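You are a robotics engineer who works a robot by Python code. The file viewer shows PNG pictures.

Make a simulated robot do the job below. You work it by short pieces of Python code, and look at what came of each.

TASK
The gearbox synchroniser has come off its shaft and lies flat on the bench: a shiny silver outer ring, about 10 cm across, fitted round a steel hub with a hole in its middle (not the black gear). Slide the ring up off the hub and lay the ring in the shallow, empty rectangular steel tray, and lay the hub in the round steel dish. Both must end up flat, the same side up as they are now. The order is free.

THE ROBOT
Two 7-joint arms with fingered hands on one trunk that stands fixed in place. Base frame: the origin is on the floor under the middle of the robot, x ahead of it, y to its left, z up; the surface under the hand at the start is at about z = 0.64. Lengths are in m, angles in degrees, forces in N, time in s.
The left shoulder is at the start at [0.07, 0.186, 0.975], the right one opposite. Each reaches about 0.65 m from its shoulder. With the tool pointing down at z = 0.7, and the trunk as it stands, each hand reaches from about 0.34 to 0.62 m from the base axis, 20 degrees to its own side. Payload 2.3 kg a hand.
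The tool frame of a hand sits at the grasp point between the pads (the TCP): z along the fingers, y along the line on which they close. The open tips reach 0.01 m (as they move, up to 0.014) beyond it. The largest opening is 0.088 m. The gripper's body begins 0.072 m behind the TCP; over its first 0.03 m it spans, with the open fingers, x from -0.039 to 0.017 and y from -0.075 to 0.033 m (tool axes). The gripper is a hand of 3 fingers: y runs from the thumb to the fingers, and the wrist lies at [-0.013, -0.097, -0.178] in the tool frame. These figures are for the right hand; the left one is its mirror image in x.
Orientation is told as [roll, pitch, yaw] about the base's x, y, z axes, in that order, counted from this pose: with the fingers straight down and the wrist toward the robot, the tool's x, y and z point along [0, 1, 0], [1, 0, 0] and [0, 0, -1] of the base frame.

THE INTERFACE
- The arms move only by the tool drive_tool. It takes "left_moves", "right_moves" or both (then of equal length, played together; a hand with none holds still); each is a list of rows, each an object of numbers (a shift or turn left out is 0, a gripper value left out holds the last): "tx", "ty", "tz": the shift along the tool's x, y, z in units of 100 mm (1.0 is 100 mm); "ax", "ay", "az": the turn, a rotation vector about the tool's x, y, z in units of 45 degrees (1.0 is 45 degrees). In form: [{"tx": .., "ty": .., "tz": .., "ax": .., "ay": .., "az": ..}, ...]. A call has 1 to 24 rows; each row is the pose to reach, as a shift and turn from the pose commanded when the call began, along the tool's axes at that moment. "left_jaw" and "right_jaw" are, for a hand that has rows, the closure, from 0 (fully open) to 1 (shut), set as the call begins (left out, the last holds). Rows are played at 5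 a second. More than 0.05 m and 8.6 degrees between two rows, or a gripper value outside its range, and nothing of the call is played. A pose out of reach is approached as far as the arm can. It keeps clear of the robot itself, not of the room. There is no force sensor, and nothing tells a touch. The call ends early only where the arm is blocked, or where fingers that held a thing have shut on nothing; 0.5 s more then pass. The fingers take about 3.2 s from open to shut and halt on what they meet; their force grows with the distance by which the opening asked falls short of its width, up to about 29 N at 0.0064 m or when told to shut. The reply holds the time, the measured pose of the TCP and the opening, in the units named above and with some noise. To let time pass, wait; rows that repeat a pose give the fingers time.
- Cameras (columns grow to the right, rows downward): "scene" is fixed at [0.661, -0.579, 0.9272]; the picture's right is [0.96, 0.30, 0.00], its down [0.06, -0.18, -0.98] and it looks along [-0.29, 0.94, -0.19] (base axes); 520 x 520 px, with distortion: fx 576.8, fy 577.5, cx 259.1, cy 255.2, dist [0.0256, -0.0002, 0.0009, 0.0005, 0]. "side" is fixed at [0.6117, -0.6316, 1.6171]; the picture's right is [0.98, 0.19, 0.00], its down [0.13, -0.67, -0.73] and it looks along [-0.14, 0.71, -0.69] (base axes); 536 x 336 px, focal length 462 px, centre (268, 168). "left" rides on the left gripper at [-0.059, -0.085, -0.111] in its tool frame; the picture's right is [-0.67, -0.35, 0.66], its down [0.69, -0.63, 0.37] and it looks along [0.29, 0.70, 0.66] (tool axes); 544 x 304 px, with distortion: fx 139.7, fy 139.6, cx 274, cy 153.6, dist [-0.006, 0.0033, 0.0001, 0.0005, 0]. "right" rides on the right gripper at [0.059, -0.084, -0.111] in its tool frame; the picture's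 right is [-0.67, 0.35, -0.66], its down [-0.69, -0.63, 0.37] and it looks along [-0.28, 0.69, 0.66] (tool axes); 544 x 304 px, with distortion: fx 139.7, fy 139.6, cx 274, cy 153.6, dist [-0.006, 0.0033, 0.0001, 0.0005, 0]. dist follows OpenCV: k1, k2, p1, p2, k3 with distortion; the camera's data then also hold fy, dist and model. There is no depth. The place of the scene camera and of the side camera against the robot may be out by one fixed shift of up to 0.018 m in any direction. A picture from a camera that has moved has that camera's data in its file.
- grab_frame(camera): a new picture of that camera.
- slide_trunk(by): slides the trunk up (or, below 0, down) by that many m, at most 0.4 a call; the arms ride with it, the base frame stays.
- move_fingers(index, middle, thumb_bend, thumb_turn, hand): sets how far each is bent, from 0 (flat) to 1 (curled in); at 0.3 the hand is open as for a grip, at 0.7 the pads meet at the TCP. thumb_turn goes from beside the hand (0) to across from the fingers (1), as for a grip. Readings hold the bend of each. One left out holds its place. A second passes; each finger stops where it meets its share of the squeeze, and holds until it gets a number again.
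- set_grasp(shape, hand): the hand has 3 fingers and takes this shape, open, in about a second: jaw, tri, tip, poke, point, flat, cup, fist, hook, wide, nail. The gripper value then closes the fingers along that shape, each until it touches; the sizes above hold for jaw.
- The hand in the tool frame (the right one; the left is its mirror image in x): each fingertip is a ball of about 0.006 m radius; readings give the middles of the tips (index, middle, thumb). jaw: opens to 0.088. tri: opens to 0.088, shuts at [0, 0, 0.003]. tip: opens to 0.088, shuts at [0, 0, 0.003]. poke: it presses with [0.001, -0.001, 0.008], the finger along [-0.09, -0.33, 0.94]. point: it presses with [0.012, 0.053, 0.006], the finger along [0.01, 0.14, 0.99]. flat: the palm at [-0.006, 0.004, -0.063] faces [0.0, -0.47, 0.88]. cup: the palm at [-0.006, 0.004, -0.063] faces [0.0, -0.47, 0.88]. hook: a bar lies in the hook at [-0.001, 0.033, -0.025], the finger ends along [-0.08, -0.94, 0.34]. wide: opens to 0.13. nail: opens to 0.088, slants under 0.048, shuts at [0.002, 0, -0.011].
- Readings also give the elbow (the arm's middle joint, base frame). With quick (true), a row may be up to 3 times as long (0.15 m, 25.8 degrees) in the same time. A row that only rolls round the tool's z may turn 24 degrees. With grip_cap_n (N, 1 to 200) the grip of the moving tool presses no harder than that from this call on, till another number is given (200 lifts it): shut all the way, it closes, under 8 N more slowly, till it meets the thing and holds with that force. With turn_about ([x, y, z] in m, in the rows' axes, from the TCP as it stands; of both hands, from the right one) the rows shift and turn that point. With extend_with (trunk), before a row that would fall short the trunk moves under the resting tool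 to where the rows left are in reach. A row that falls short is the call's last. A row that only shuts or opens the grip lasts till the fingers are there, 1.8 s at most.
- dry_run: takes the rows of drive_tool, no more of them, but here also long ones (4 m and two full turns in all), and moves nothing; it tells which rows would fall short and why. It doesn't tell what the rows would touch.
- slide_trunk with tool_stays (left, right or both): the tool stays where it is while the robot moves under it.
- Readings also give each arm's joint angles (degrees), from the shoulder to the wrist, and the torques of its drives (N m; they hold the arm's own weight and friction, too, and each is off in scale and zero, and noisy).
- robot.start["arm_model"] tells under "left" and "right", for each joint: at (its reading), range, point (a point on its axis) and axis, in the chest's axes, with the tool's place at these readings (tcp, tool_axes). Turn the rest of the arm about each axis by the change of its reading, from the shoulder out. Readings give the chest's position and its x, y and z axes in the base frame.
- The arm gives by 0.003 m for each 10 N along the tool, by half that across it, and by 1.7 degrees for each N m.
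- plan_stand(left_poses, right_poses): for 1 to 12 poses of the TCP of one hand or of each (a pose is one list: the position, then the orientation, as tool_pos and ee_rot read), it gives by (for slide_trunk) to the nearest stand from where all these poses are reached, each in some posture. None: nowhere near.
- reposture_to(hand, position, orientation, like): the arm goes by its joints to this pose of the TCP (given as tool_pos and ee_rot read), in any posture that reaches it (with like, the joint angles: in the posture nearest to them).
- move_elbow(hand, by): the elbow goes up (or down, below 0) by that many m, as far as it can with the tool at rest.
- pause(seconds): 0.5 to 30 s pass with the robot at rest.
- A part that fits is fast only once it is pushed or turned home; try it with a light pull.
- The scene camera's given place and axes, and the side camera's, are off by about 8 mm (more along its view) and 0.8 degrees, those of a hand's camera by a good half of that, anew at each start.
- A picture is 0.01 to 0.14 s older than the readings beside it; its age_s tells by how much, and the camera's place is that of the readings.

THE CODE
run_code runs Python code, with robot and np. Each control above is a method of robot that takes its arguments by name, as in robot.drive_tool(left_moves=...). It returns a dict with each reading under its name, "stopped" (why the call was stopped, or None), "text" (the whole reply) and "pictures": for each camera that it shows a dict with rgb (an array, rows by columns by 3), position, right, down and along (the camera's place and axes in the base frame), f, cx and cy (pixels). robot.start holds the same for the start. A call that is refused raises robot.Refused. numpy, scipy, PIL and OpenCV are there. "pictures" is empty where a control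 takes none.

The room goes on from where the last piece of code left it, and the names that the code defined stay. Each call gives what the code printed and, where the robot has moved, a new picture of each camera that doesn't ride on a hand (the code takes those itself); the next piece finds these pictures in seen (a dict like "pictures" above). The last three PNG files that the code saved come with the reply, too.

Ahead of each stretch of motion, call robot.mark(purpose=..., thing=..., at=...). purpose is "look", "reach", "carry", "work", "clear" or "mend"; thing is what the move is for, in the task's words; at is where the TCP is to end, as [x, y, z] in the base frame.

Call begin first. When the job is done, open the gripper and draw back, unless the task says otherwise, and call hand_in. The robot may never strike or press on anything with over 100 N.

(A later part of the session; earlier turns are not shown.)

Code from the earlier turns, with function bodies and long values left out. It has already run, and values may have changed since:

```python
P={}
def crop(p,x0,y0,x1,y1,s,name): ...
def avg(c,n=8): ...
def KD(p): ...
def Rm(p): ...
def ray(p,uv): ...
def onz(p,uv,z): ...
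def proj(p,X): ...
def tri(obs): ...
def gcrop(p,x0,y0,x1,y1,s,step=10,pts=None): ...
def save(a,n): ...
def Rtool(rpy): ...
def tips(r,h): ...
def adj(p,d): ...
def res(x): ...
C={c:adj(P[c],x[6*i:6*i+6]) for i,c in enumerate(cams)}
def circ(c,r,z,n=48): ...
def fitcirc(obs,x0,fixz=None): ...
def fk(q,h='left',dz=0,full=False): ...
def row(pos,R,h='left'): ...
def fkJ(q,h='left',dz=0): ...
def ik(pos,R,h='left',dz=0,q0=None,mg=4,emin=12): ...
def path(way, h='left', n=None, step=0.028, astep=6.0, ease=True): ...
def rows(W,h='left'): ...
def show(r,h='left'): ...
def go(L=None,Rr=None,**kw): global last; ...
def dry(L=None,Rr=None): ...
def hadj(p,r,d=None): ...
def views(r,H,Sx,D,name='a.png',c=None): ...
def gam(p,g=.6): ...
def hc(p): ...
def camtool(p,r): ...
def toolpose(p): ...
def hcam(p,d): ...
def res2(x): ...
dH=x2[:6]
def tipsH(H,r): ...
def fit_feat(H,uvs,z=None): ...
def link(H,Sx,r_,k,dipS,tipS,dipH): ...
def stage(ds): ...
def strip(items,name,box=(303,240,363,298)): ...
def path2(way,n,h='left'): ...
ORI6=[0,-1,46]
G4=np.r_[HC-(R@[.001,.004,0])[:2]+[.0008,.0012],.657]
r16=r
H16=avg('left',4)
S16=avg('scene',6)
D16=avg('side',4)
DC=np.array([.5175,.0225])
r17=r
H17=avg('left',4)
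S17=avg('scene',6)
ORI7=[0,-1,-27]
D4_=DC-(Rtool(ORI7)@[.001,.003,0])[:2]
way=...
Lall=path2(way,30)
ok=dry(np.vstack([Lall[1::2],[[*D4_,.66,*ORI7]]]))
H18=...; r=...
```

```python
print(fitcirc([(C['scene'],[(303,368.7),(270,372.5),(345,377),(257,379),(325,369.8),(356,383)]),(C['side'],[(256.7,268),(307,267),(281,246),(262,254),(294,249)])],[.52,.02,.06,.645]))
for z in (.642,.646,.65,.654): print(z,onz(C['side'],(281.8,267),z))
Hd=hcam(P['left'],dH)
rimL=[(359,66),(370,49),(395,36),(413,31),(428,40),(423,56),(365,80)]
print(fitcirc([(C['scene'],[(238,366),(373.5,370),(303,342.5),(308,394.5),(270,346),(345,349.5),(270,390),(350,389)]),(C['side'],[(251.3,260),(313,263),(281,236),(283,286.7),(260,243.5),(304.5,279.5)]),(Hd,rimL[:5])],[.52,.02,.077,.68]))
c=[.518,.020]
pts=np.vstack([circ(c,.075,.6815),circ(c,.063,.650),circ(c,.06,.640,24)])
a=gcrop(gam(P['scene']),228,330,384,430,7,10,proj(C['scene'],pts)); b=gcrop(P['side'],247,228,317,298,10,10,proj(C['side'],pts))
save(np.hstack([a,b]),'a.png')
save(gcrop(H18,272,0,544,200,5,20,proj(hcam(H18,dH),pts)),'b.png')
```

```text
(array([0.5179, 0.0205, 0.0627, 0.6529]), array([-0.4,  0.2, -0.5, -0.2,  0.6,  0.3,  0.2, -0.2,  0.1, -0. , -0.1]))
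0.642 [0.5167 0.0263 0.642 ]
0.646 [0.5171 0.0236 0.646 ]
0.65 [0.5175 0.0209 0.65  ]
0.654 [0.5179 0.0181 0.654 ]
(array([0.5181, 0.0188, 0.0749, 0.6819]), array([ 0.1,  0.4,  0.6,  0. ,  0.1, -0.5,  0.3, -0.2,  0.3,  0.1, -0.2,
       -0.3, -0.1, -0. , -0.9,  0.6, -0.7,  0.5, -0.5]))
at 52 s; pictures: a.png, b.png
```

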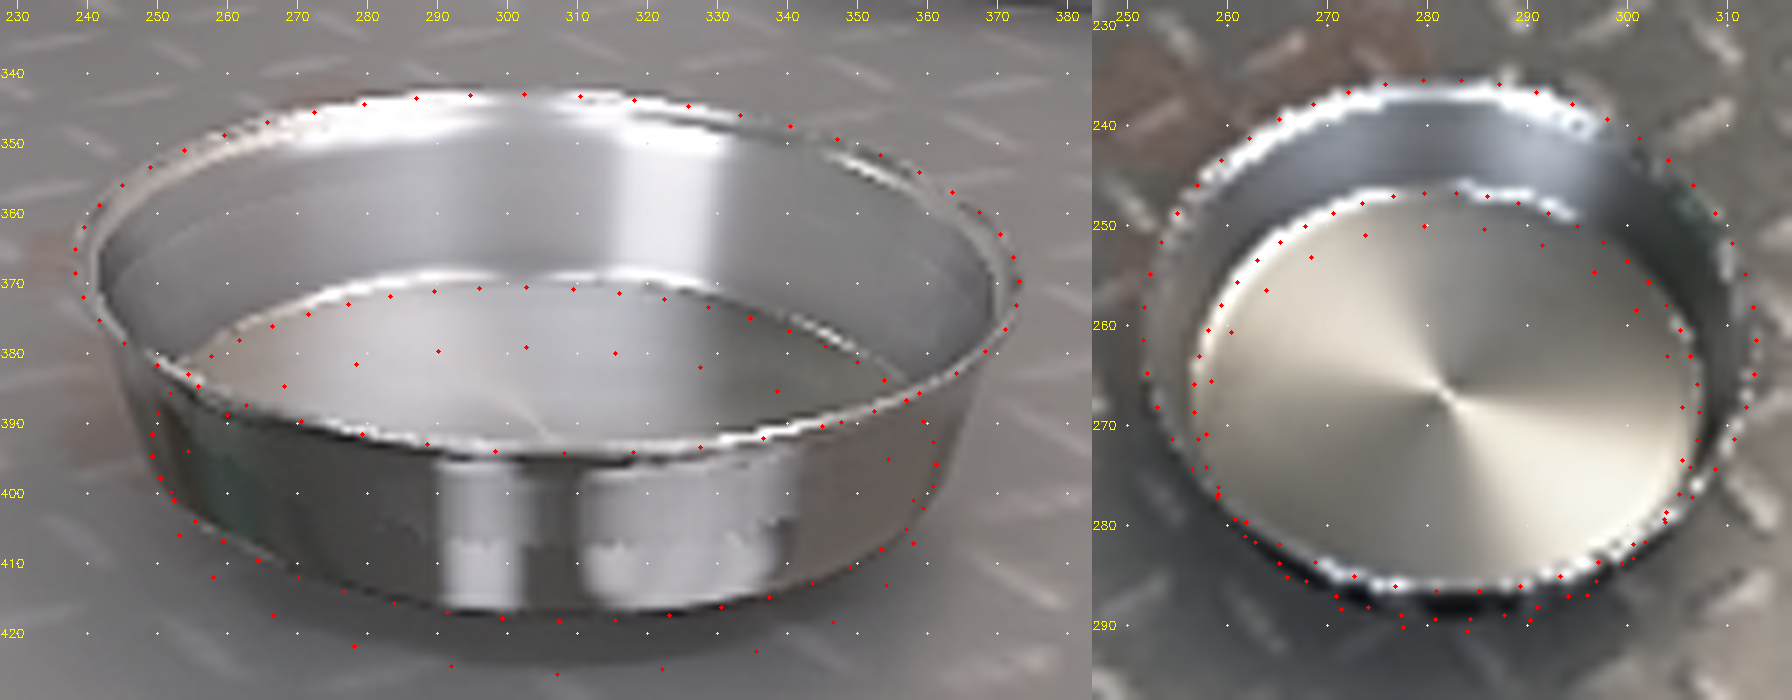

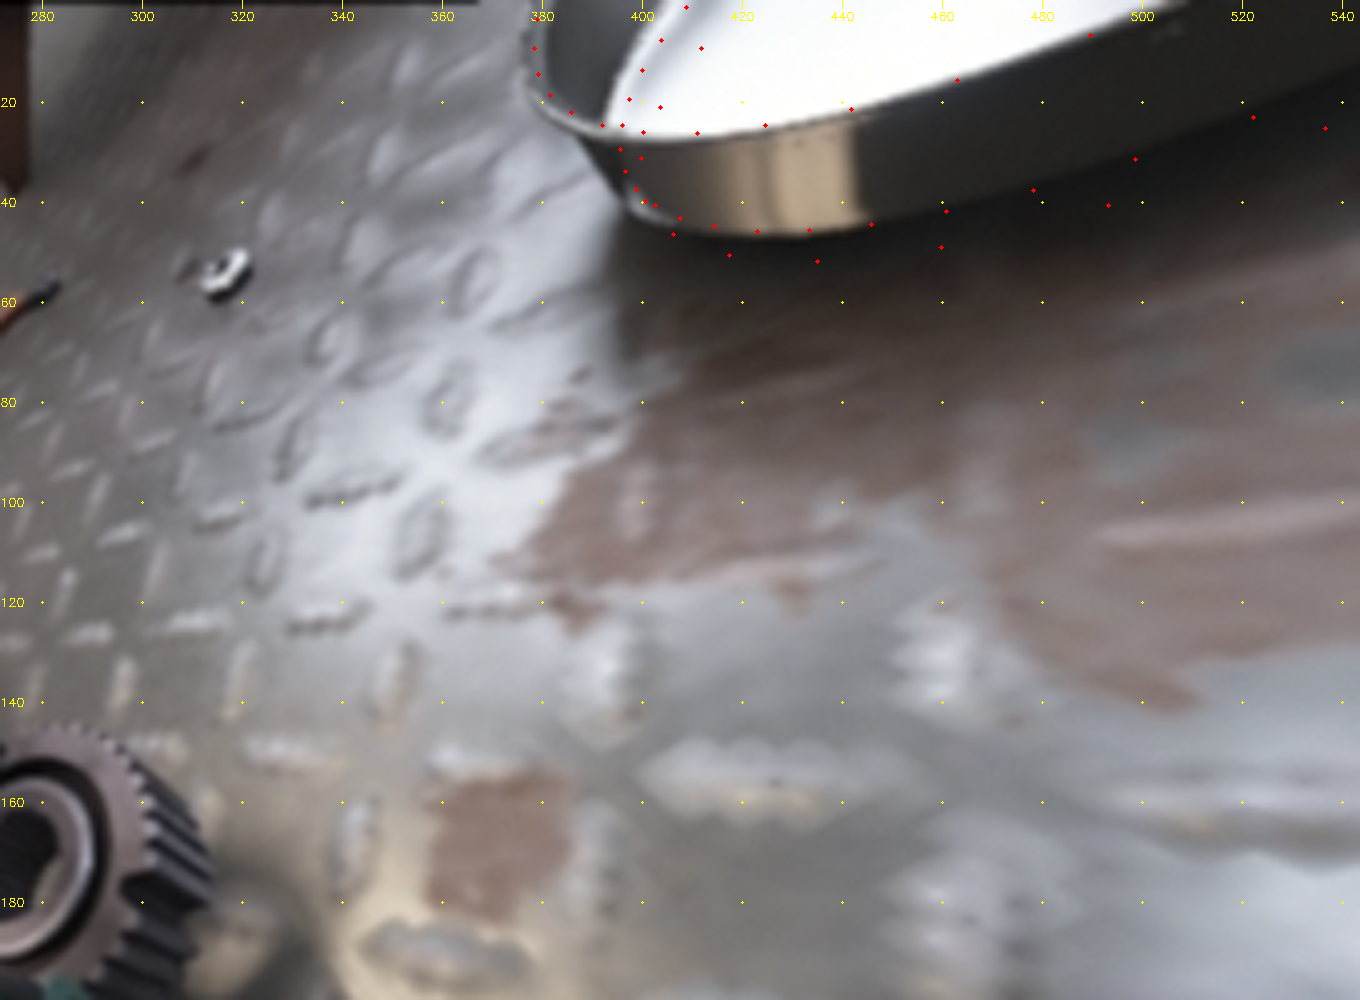

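```python
DC=np.array([.518,.020]); D4_=DC-(Rtool(ORI7)@[.001,.003,0])[:2]
Ld=path2([[.479,.19,.705,0,-1,-7],[.494,.13,.717,0,-1,-15],[.511,.045,.717,0,-1,-25],[*D4_,.703,*ORI7],[*D4_,.676,*ORI7]],19); print(Ld)
if dry(np.vstack([Ld,[[*D4_,.664,*ORI7]]])):
    robot.mark(purpose='carry',thing='hub to the round steel dish',at=[D4_[0],D4_[1],.670])
    r=go(Ld); r19=r; print(r['left_fingertips'])
    H19=avg('left',4); S19=avg('scene',4); D19=avg('side',4)
    save(np.vstack([np.hstack([gcrop(S19,228,290,384,430,5,20),gcrop(D19,247,222,317,292,10,10)]),gcrop(H19,130,80,426,260,5,20)]),'a.png')
    print(fkJ(np.array(r['left_joint angles']),dz=-.12)[2][2]*180/np.pi)
```

```text
[[  0.4632   0.2622   0.6886   0.      -1.       5.2537]
 [  0.4647   0.2547   0.6904   0.      -1.       3.8488]
 [  0.4669   0.2445   0.6928   0.      -1.       1.9821]
 [  0.4696   0.2316   0.6958   0.      -1.      -0.3001]
 [  0.4731   0.2159   0.6994   0.      -1.      -2.9372]
 [  0.4769   0.1989   0.7031   0.      -1.      -5.6438]
 [  0.4814   0.1799   0.7074   0.      -1.      -8.4626]
 [  0.4863   0.161    0.7124   0.      -1.     -11.0445]
 [  0.4915   0.1406   0.7163   0.      -1.     -13.6615]
 [  0.4962   0.1199   0.717    0.      -1.     -16.2705]
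 [  0.5008   0.0986   0.717    0.      -1.     -18.9632]
 [  0.5048   0.0786   0.717    0.      -1.     -21.4011]
 [  0.5085   0.059    0.717    0.      -1.     -23.5991]
 [  0.5115   0.0423   0.7168   0.      -1.     -25.241 ]
 [  0.5142   0.0248   0.7093   0.      -1.     -26.668 ]
 [  0.5149   0.0205   0.7      0.      -1.     -27.    ]
 [  0.5149   0.0205   0.69     0.      -1.     -27.    ]
 [  0.5149   0.0205   0.6812   0.      -1.     -27.    ]
 [  0.5149   0.0205   0.676    0.      -1.     -27.    ]]
every row is in reach
left fingertips at the last pose, as now bent (base frame): [[0.546, -0.003, 0.66], [0.55, 0.009, 0.661], [0.485, 0.035, 0.661]]
stopped: None t 56.8
  tool_pos [0.5146, 0.0192, 0.6769]
  ee_rot [-0.3, -0.9, -26.9]
  gripper_width 0.0525
  bend [0.39, 0.41, 0.55, 1.0]
  joint angles [121.6, 2.9, 33.5, 77.2, -59.8, -19.7, 32.2]
  joint torques [6.32, 0.81, 3.34, -2.75, 0.0, 0.55, -0.01]
  tips [[0.5475, -0.0018, 0.6722], [0.5514, 0.0094, 0.6737], [0.485, 0.0343, 0.6735]] chest [0.0052, -0.001, 0.8554]
[[-0.0038, 0.0387, 0.0053], [0.0079, 0.0372, 0.0037], [0.0001, -0.0333, 0.0029]]
[ 0.4406  0.0868  0.1633 -0.2377 -0.0075  0.0909  0.0079]
at 57 s; pictures: scene, side, a.png
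```

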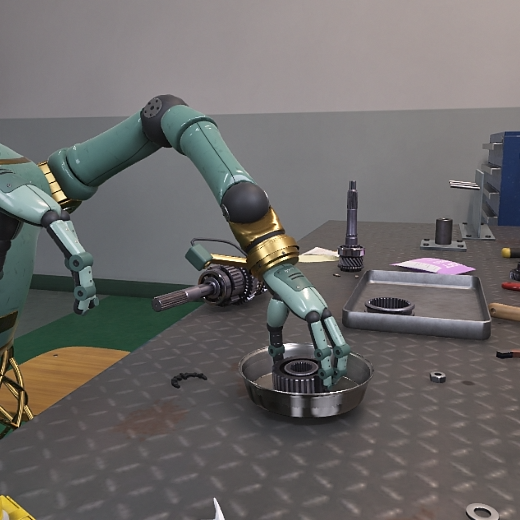

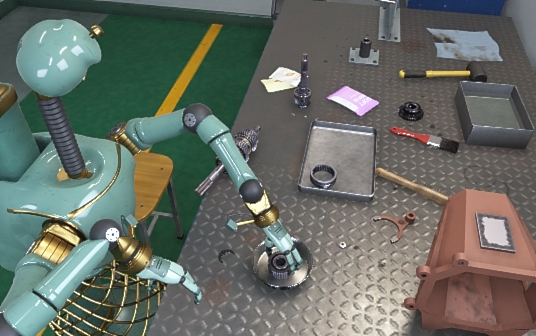

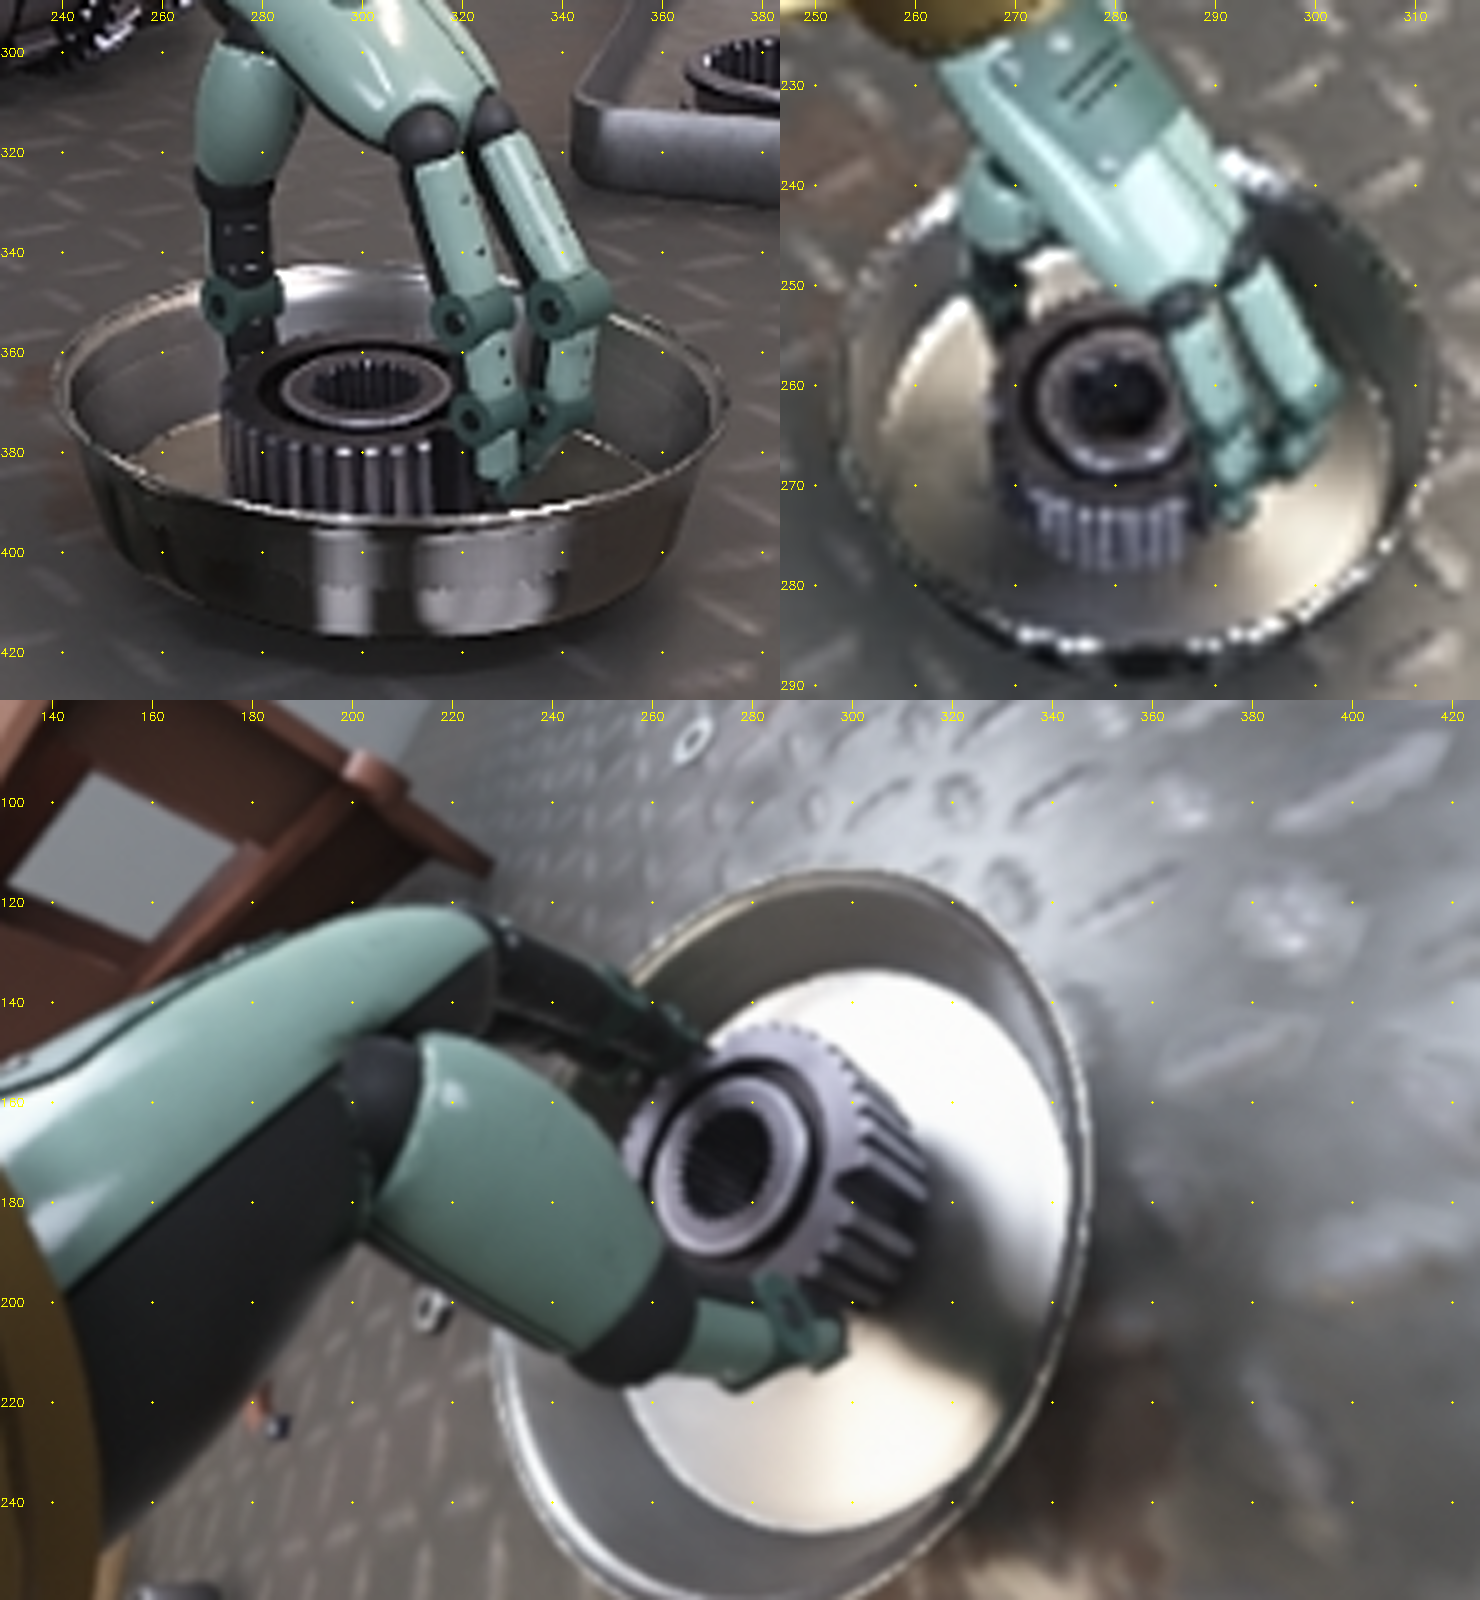

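```python
print('hub top',tri([(C['scene'],(300.7,367)),(C['side'],(279.5,261.3))]))
D5_=D4_+[.003,0.001]
r=go(np.array([[*D5_,.673,*ORI7],[*D5_,.670,*ORI7]])); r20=r
H20=avg('left',4); S20=avg('scene',4); D20=avg('side',4)
save(np.vstack([np.hstack([gcrop(S20,228,290,384,430,5,20),gcrop(D20,247,222,317,292,10,10)]),gcrop(H20,130,80,426,260,5,20)]),'a.png')
```

```text
hub top (array([0.5131, 0.0151, 0.6813]), [array([-1. ,  0.1]), array([ 0.4, -0.1])])
stopped: None t 57.4
  tool_pos [0.5167, 0.0205, 0.6748]
  ee_rot [-0.3, -1.0, -26.9]
  gripper_width 0.0521
  bend [0.38, 0.42, 0.55, 0.99]
  joint angles [120.3, 3.0, 33.7, 75.8, -59.7, -19.7, 31.3]
  joint torques [4.22, 0.59, 2.17, -1.3, 0.15, 0.04, -0.04]
  tips [[0.5497, -0.0021, 0.6716], [0.5541, 0.0138, 0.6712], [0.4882, 0.0343, 0.6714]] chest [0.005, -0.0013, 0.8563]
at 57 s; pictures: scene, side, a.png
```

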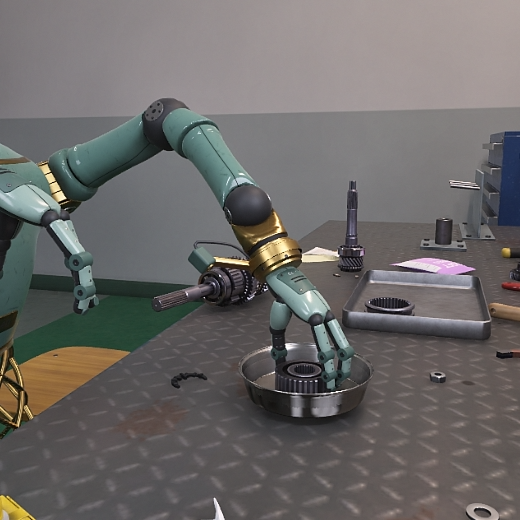

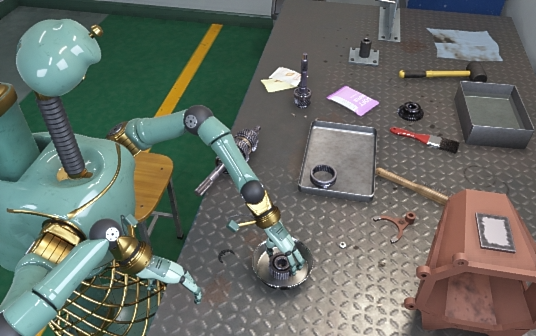

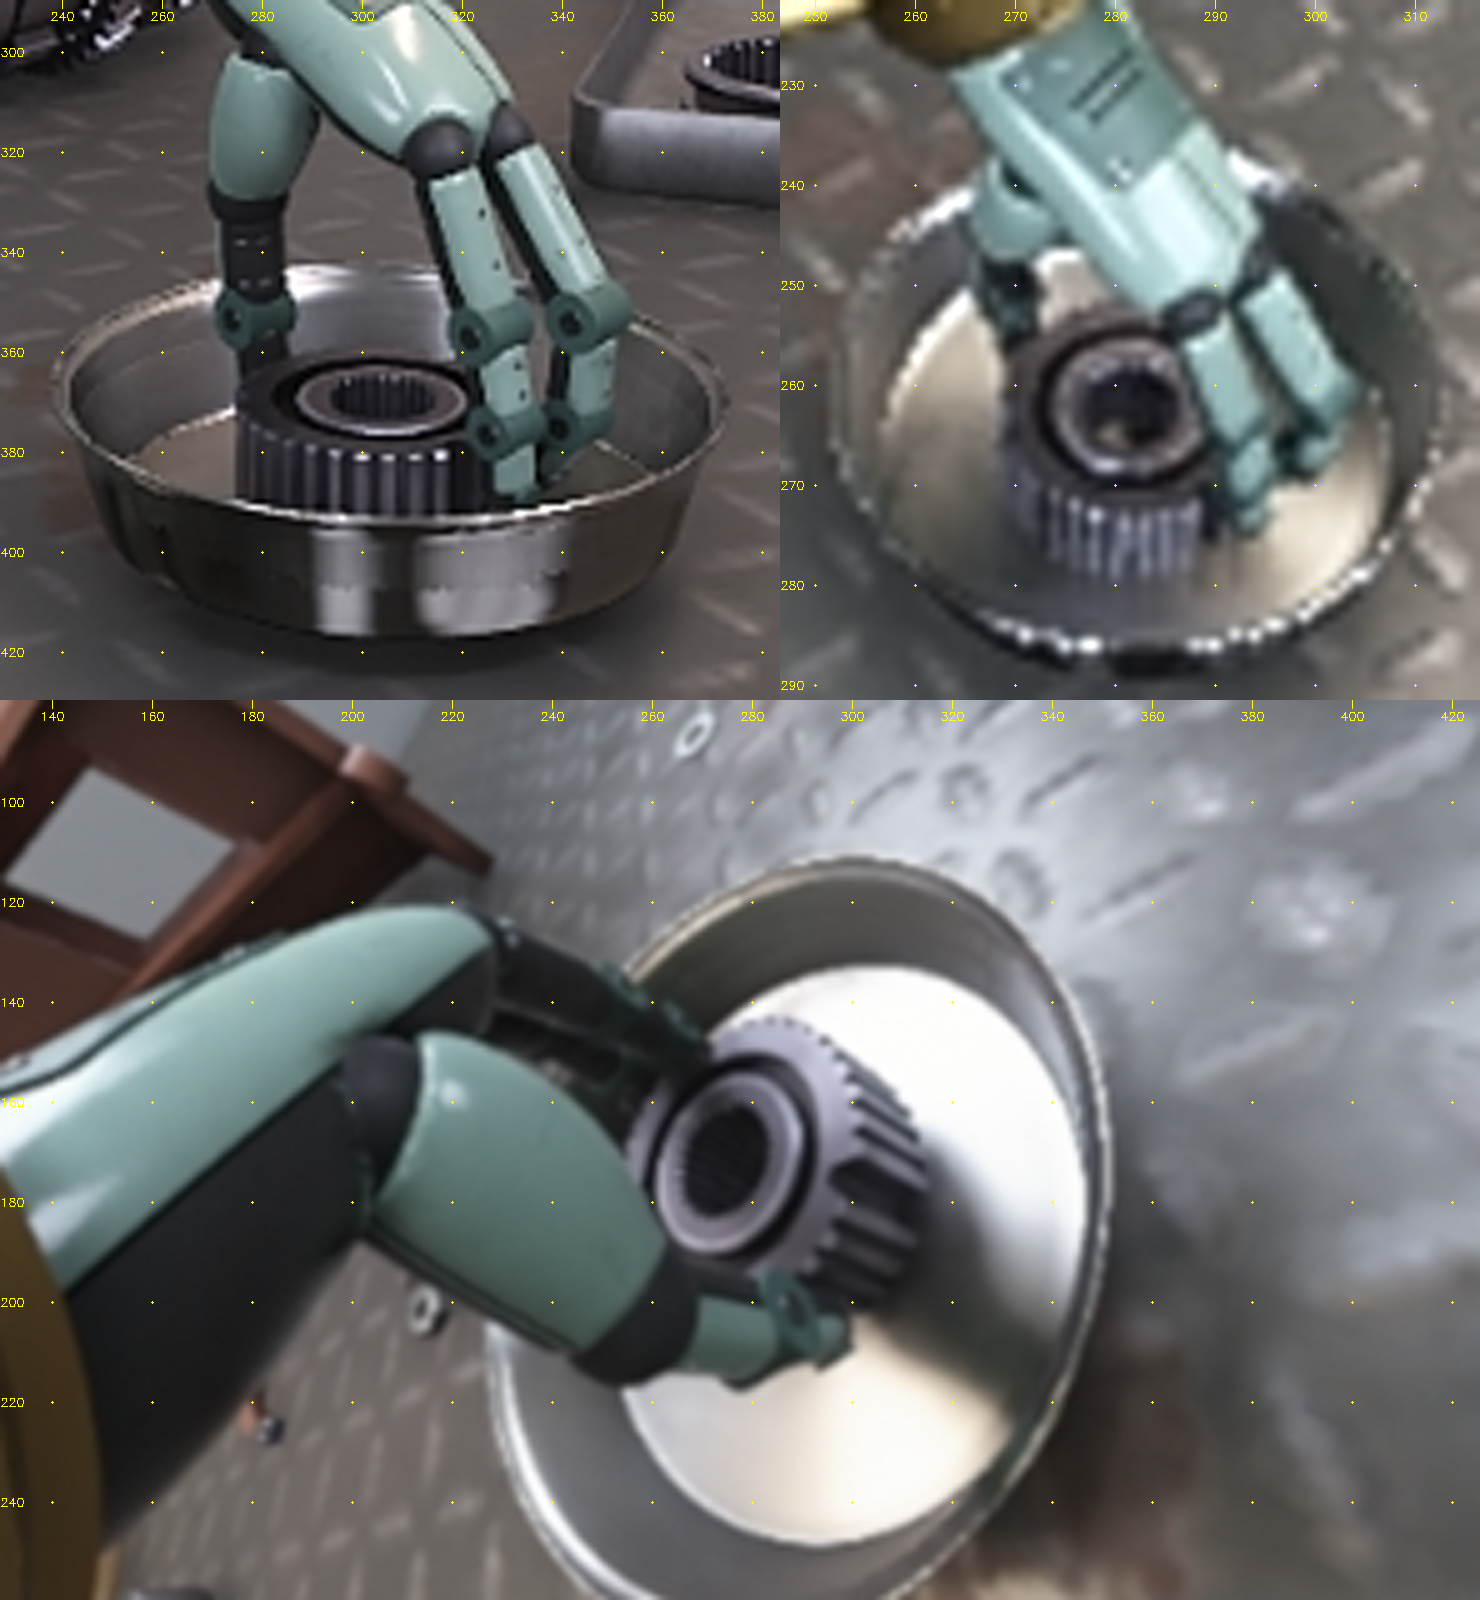

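```python
robot.mark(purpose='clear',thing='hub in the dish',at=[.47,.09,.79])
r=go(np.array([[*D5_,.670,*ORI7]]),left_jaw=0); print(r['left_fingertips'])
ft=np.array(r['left_fingertips'])
Le=path2([[*D5_,.715,*ORI7],[.475,.085,.79,0,-1,-22]],9)
if ft[0,1]>.044 and ft[1,1]>.044 and ft[2,1]<-.041 and dry(Le):
    r=go(Le)
SF=avg('scene',8); DF=avg('side',8); HF=avg('left',4)
save(np.hstack([gcrop(SF,225,240,500,430,4,20),gcrop(DF,240,110,392,300,4,20)]),'a.png')
save(np.vstack([gcrop(P['side'],136,0,536,336,2,40),gcrop(DF,136,0,536,336,2,40)]),'b.png')
```

```text
stopped: None t 60.9
  tool_pos [0.5175, 0.0203, 0.6726]
  ee_rot [-0.3, -1.0, -26.9]
  gripper_width 0.0798
  bend [0.32, 0.3, 0.34, 0.97]
  joint angles [119.9, 2.8, 33.6, 75.6, -59.8, -19.5, 31.3]
  joint torques [5.07, 0.39, 1.91, -1.66, -0.02, 0.26, -0.01]
  tips [[0.5593, -0.0062, 0.6719], [0.5659, 0.0056, 0.6701], [0.4722, 0.0434, 0.671]] chest [0.0049, -0.0015, 0.8562]
[[-0.0047, 0.0492, 0.0016], [0.0088, 0.0498, 0.0033], [0.0001, -0.0509, 0.0007]]
every row is in reach
left fingertips at the last pose, as now bent (base frame): [[0.517, 0.061, 0.789], [0.524, 0.073, 0.788], [0.427, 0.103, 0.789]]
stopped: None t 63.3
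  tool_pos [0.473, 0.0836, 0.792]
  ee_rot [0.0, -1.2, -21.9]
  gripper_width 0.0798
  bend [0.32, 0.3, 0.34, 0.97]
  joint angles [143.9, 20.8, 38.6, 93.6, -58.2, -35.4, 30.2]
  joint torques [3.8, -0.27, 2.71, -1.85, 0.03, 0.21, -0.04]
  tips [[0.5169, 0.0609, 0.7914], [0.5225, 0.0732, 0.7897], [0.4258, 0.1027, 0.7902]] chest [0.003, -0.001, 0.8555]
at 67 s; pictures: scene, side, a.png, b.png
```

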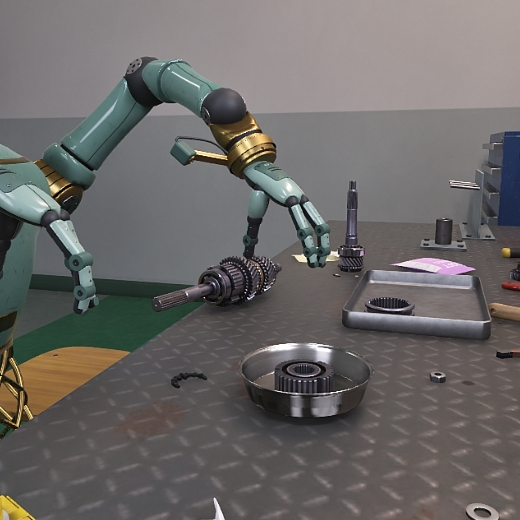

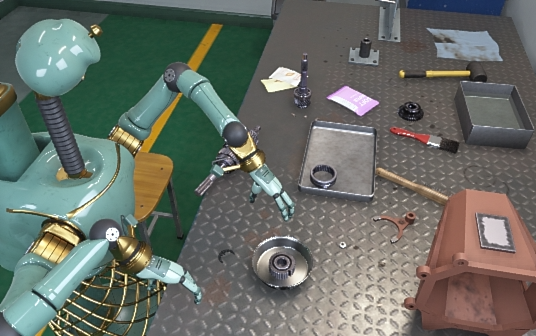

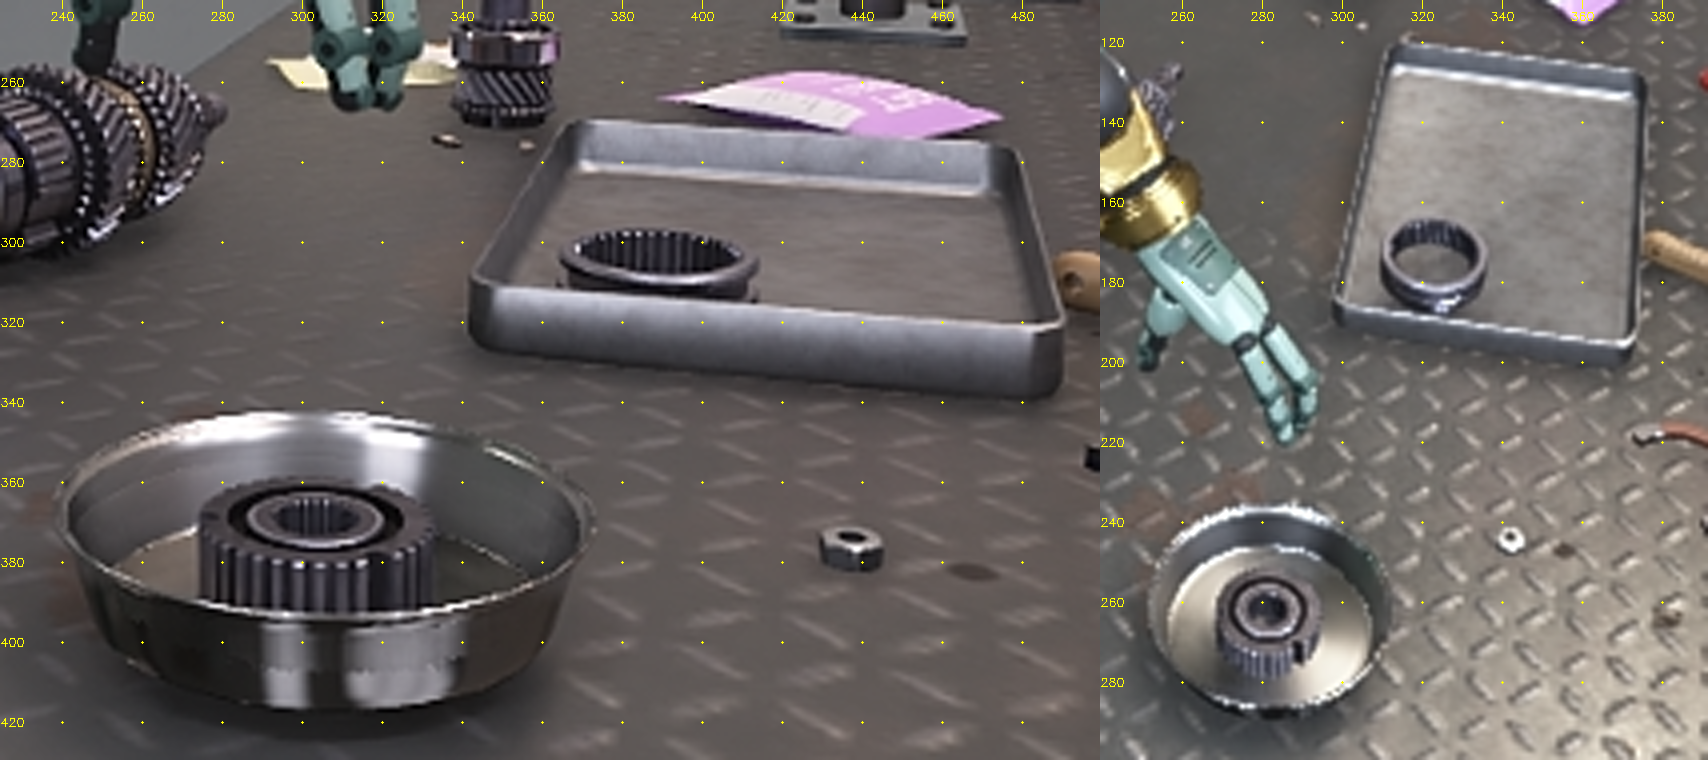

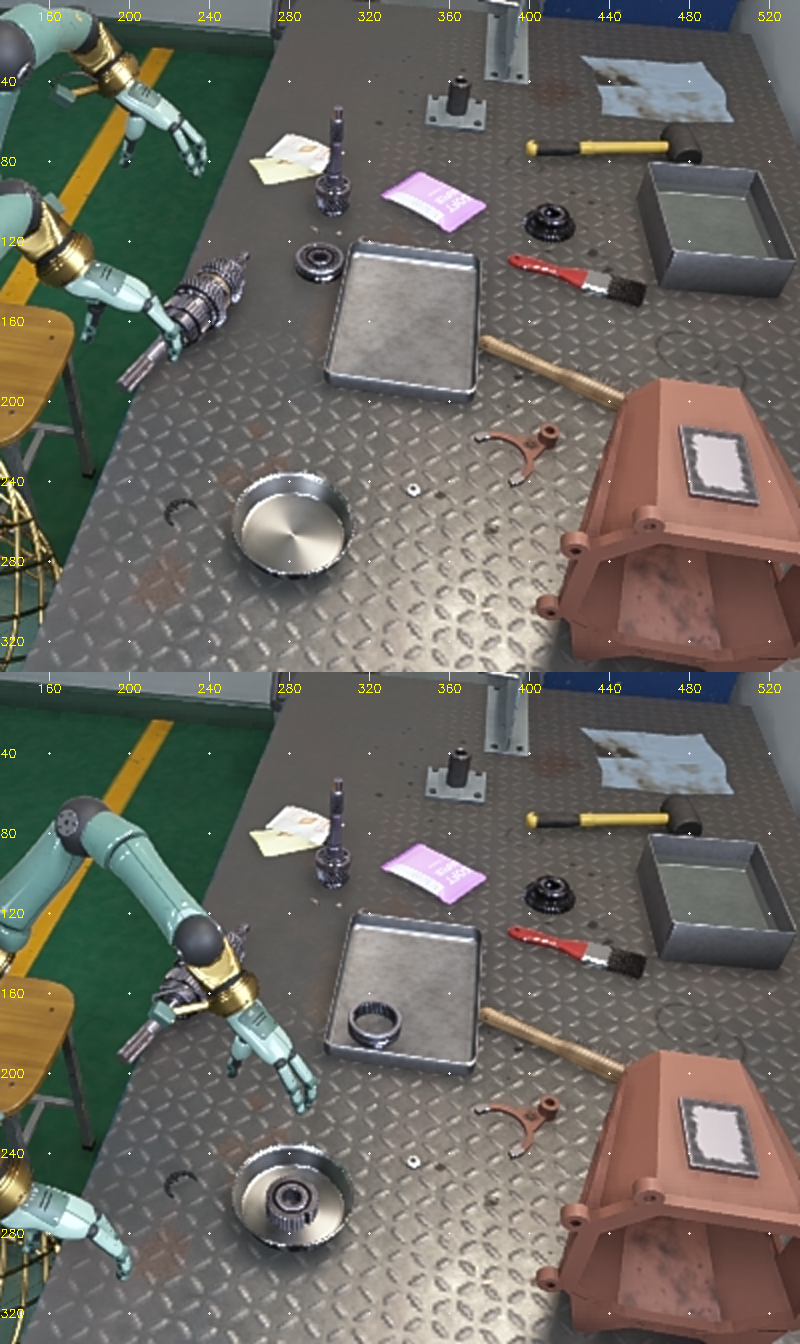

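Request:
hand_in()

```text
Handed in.
```

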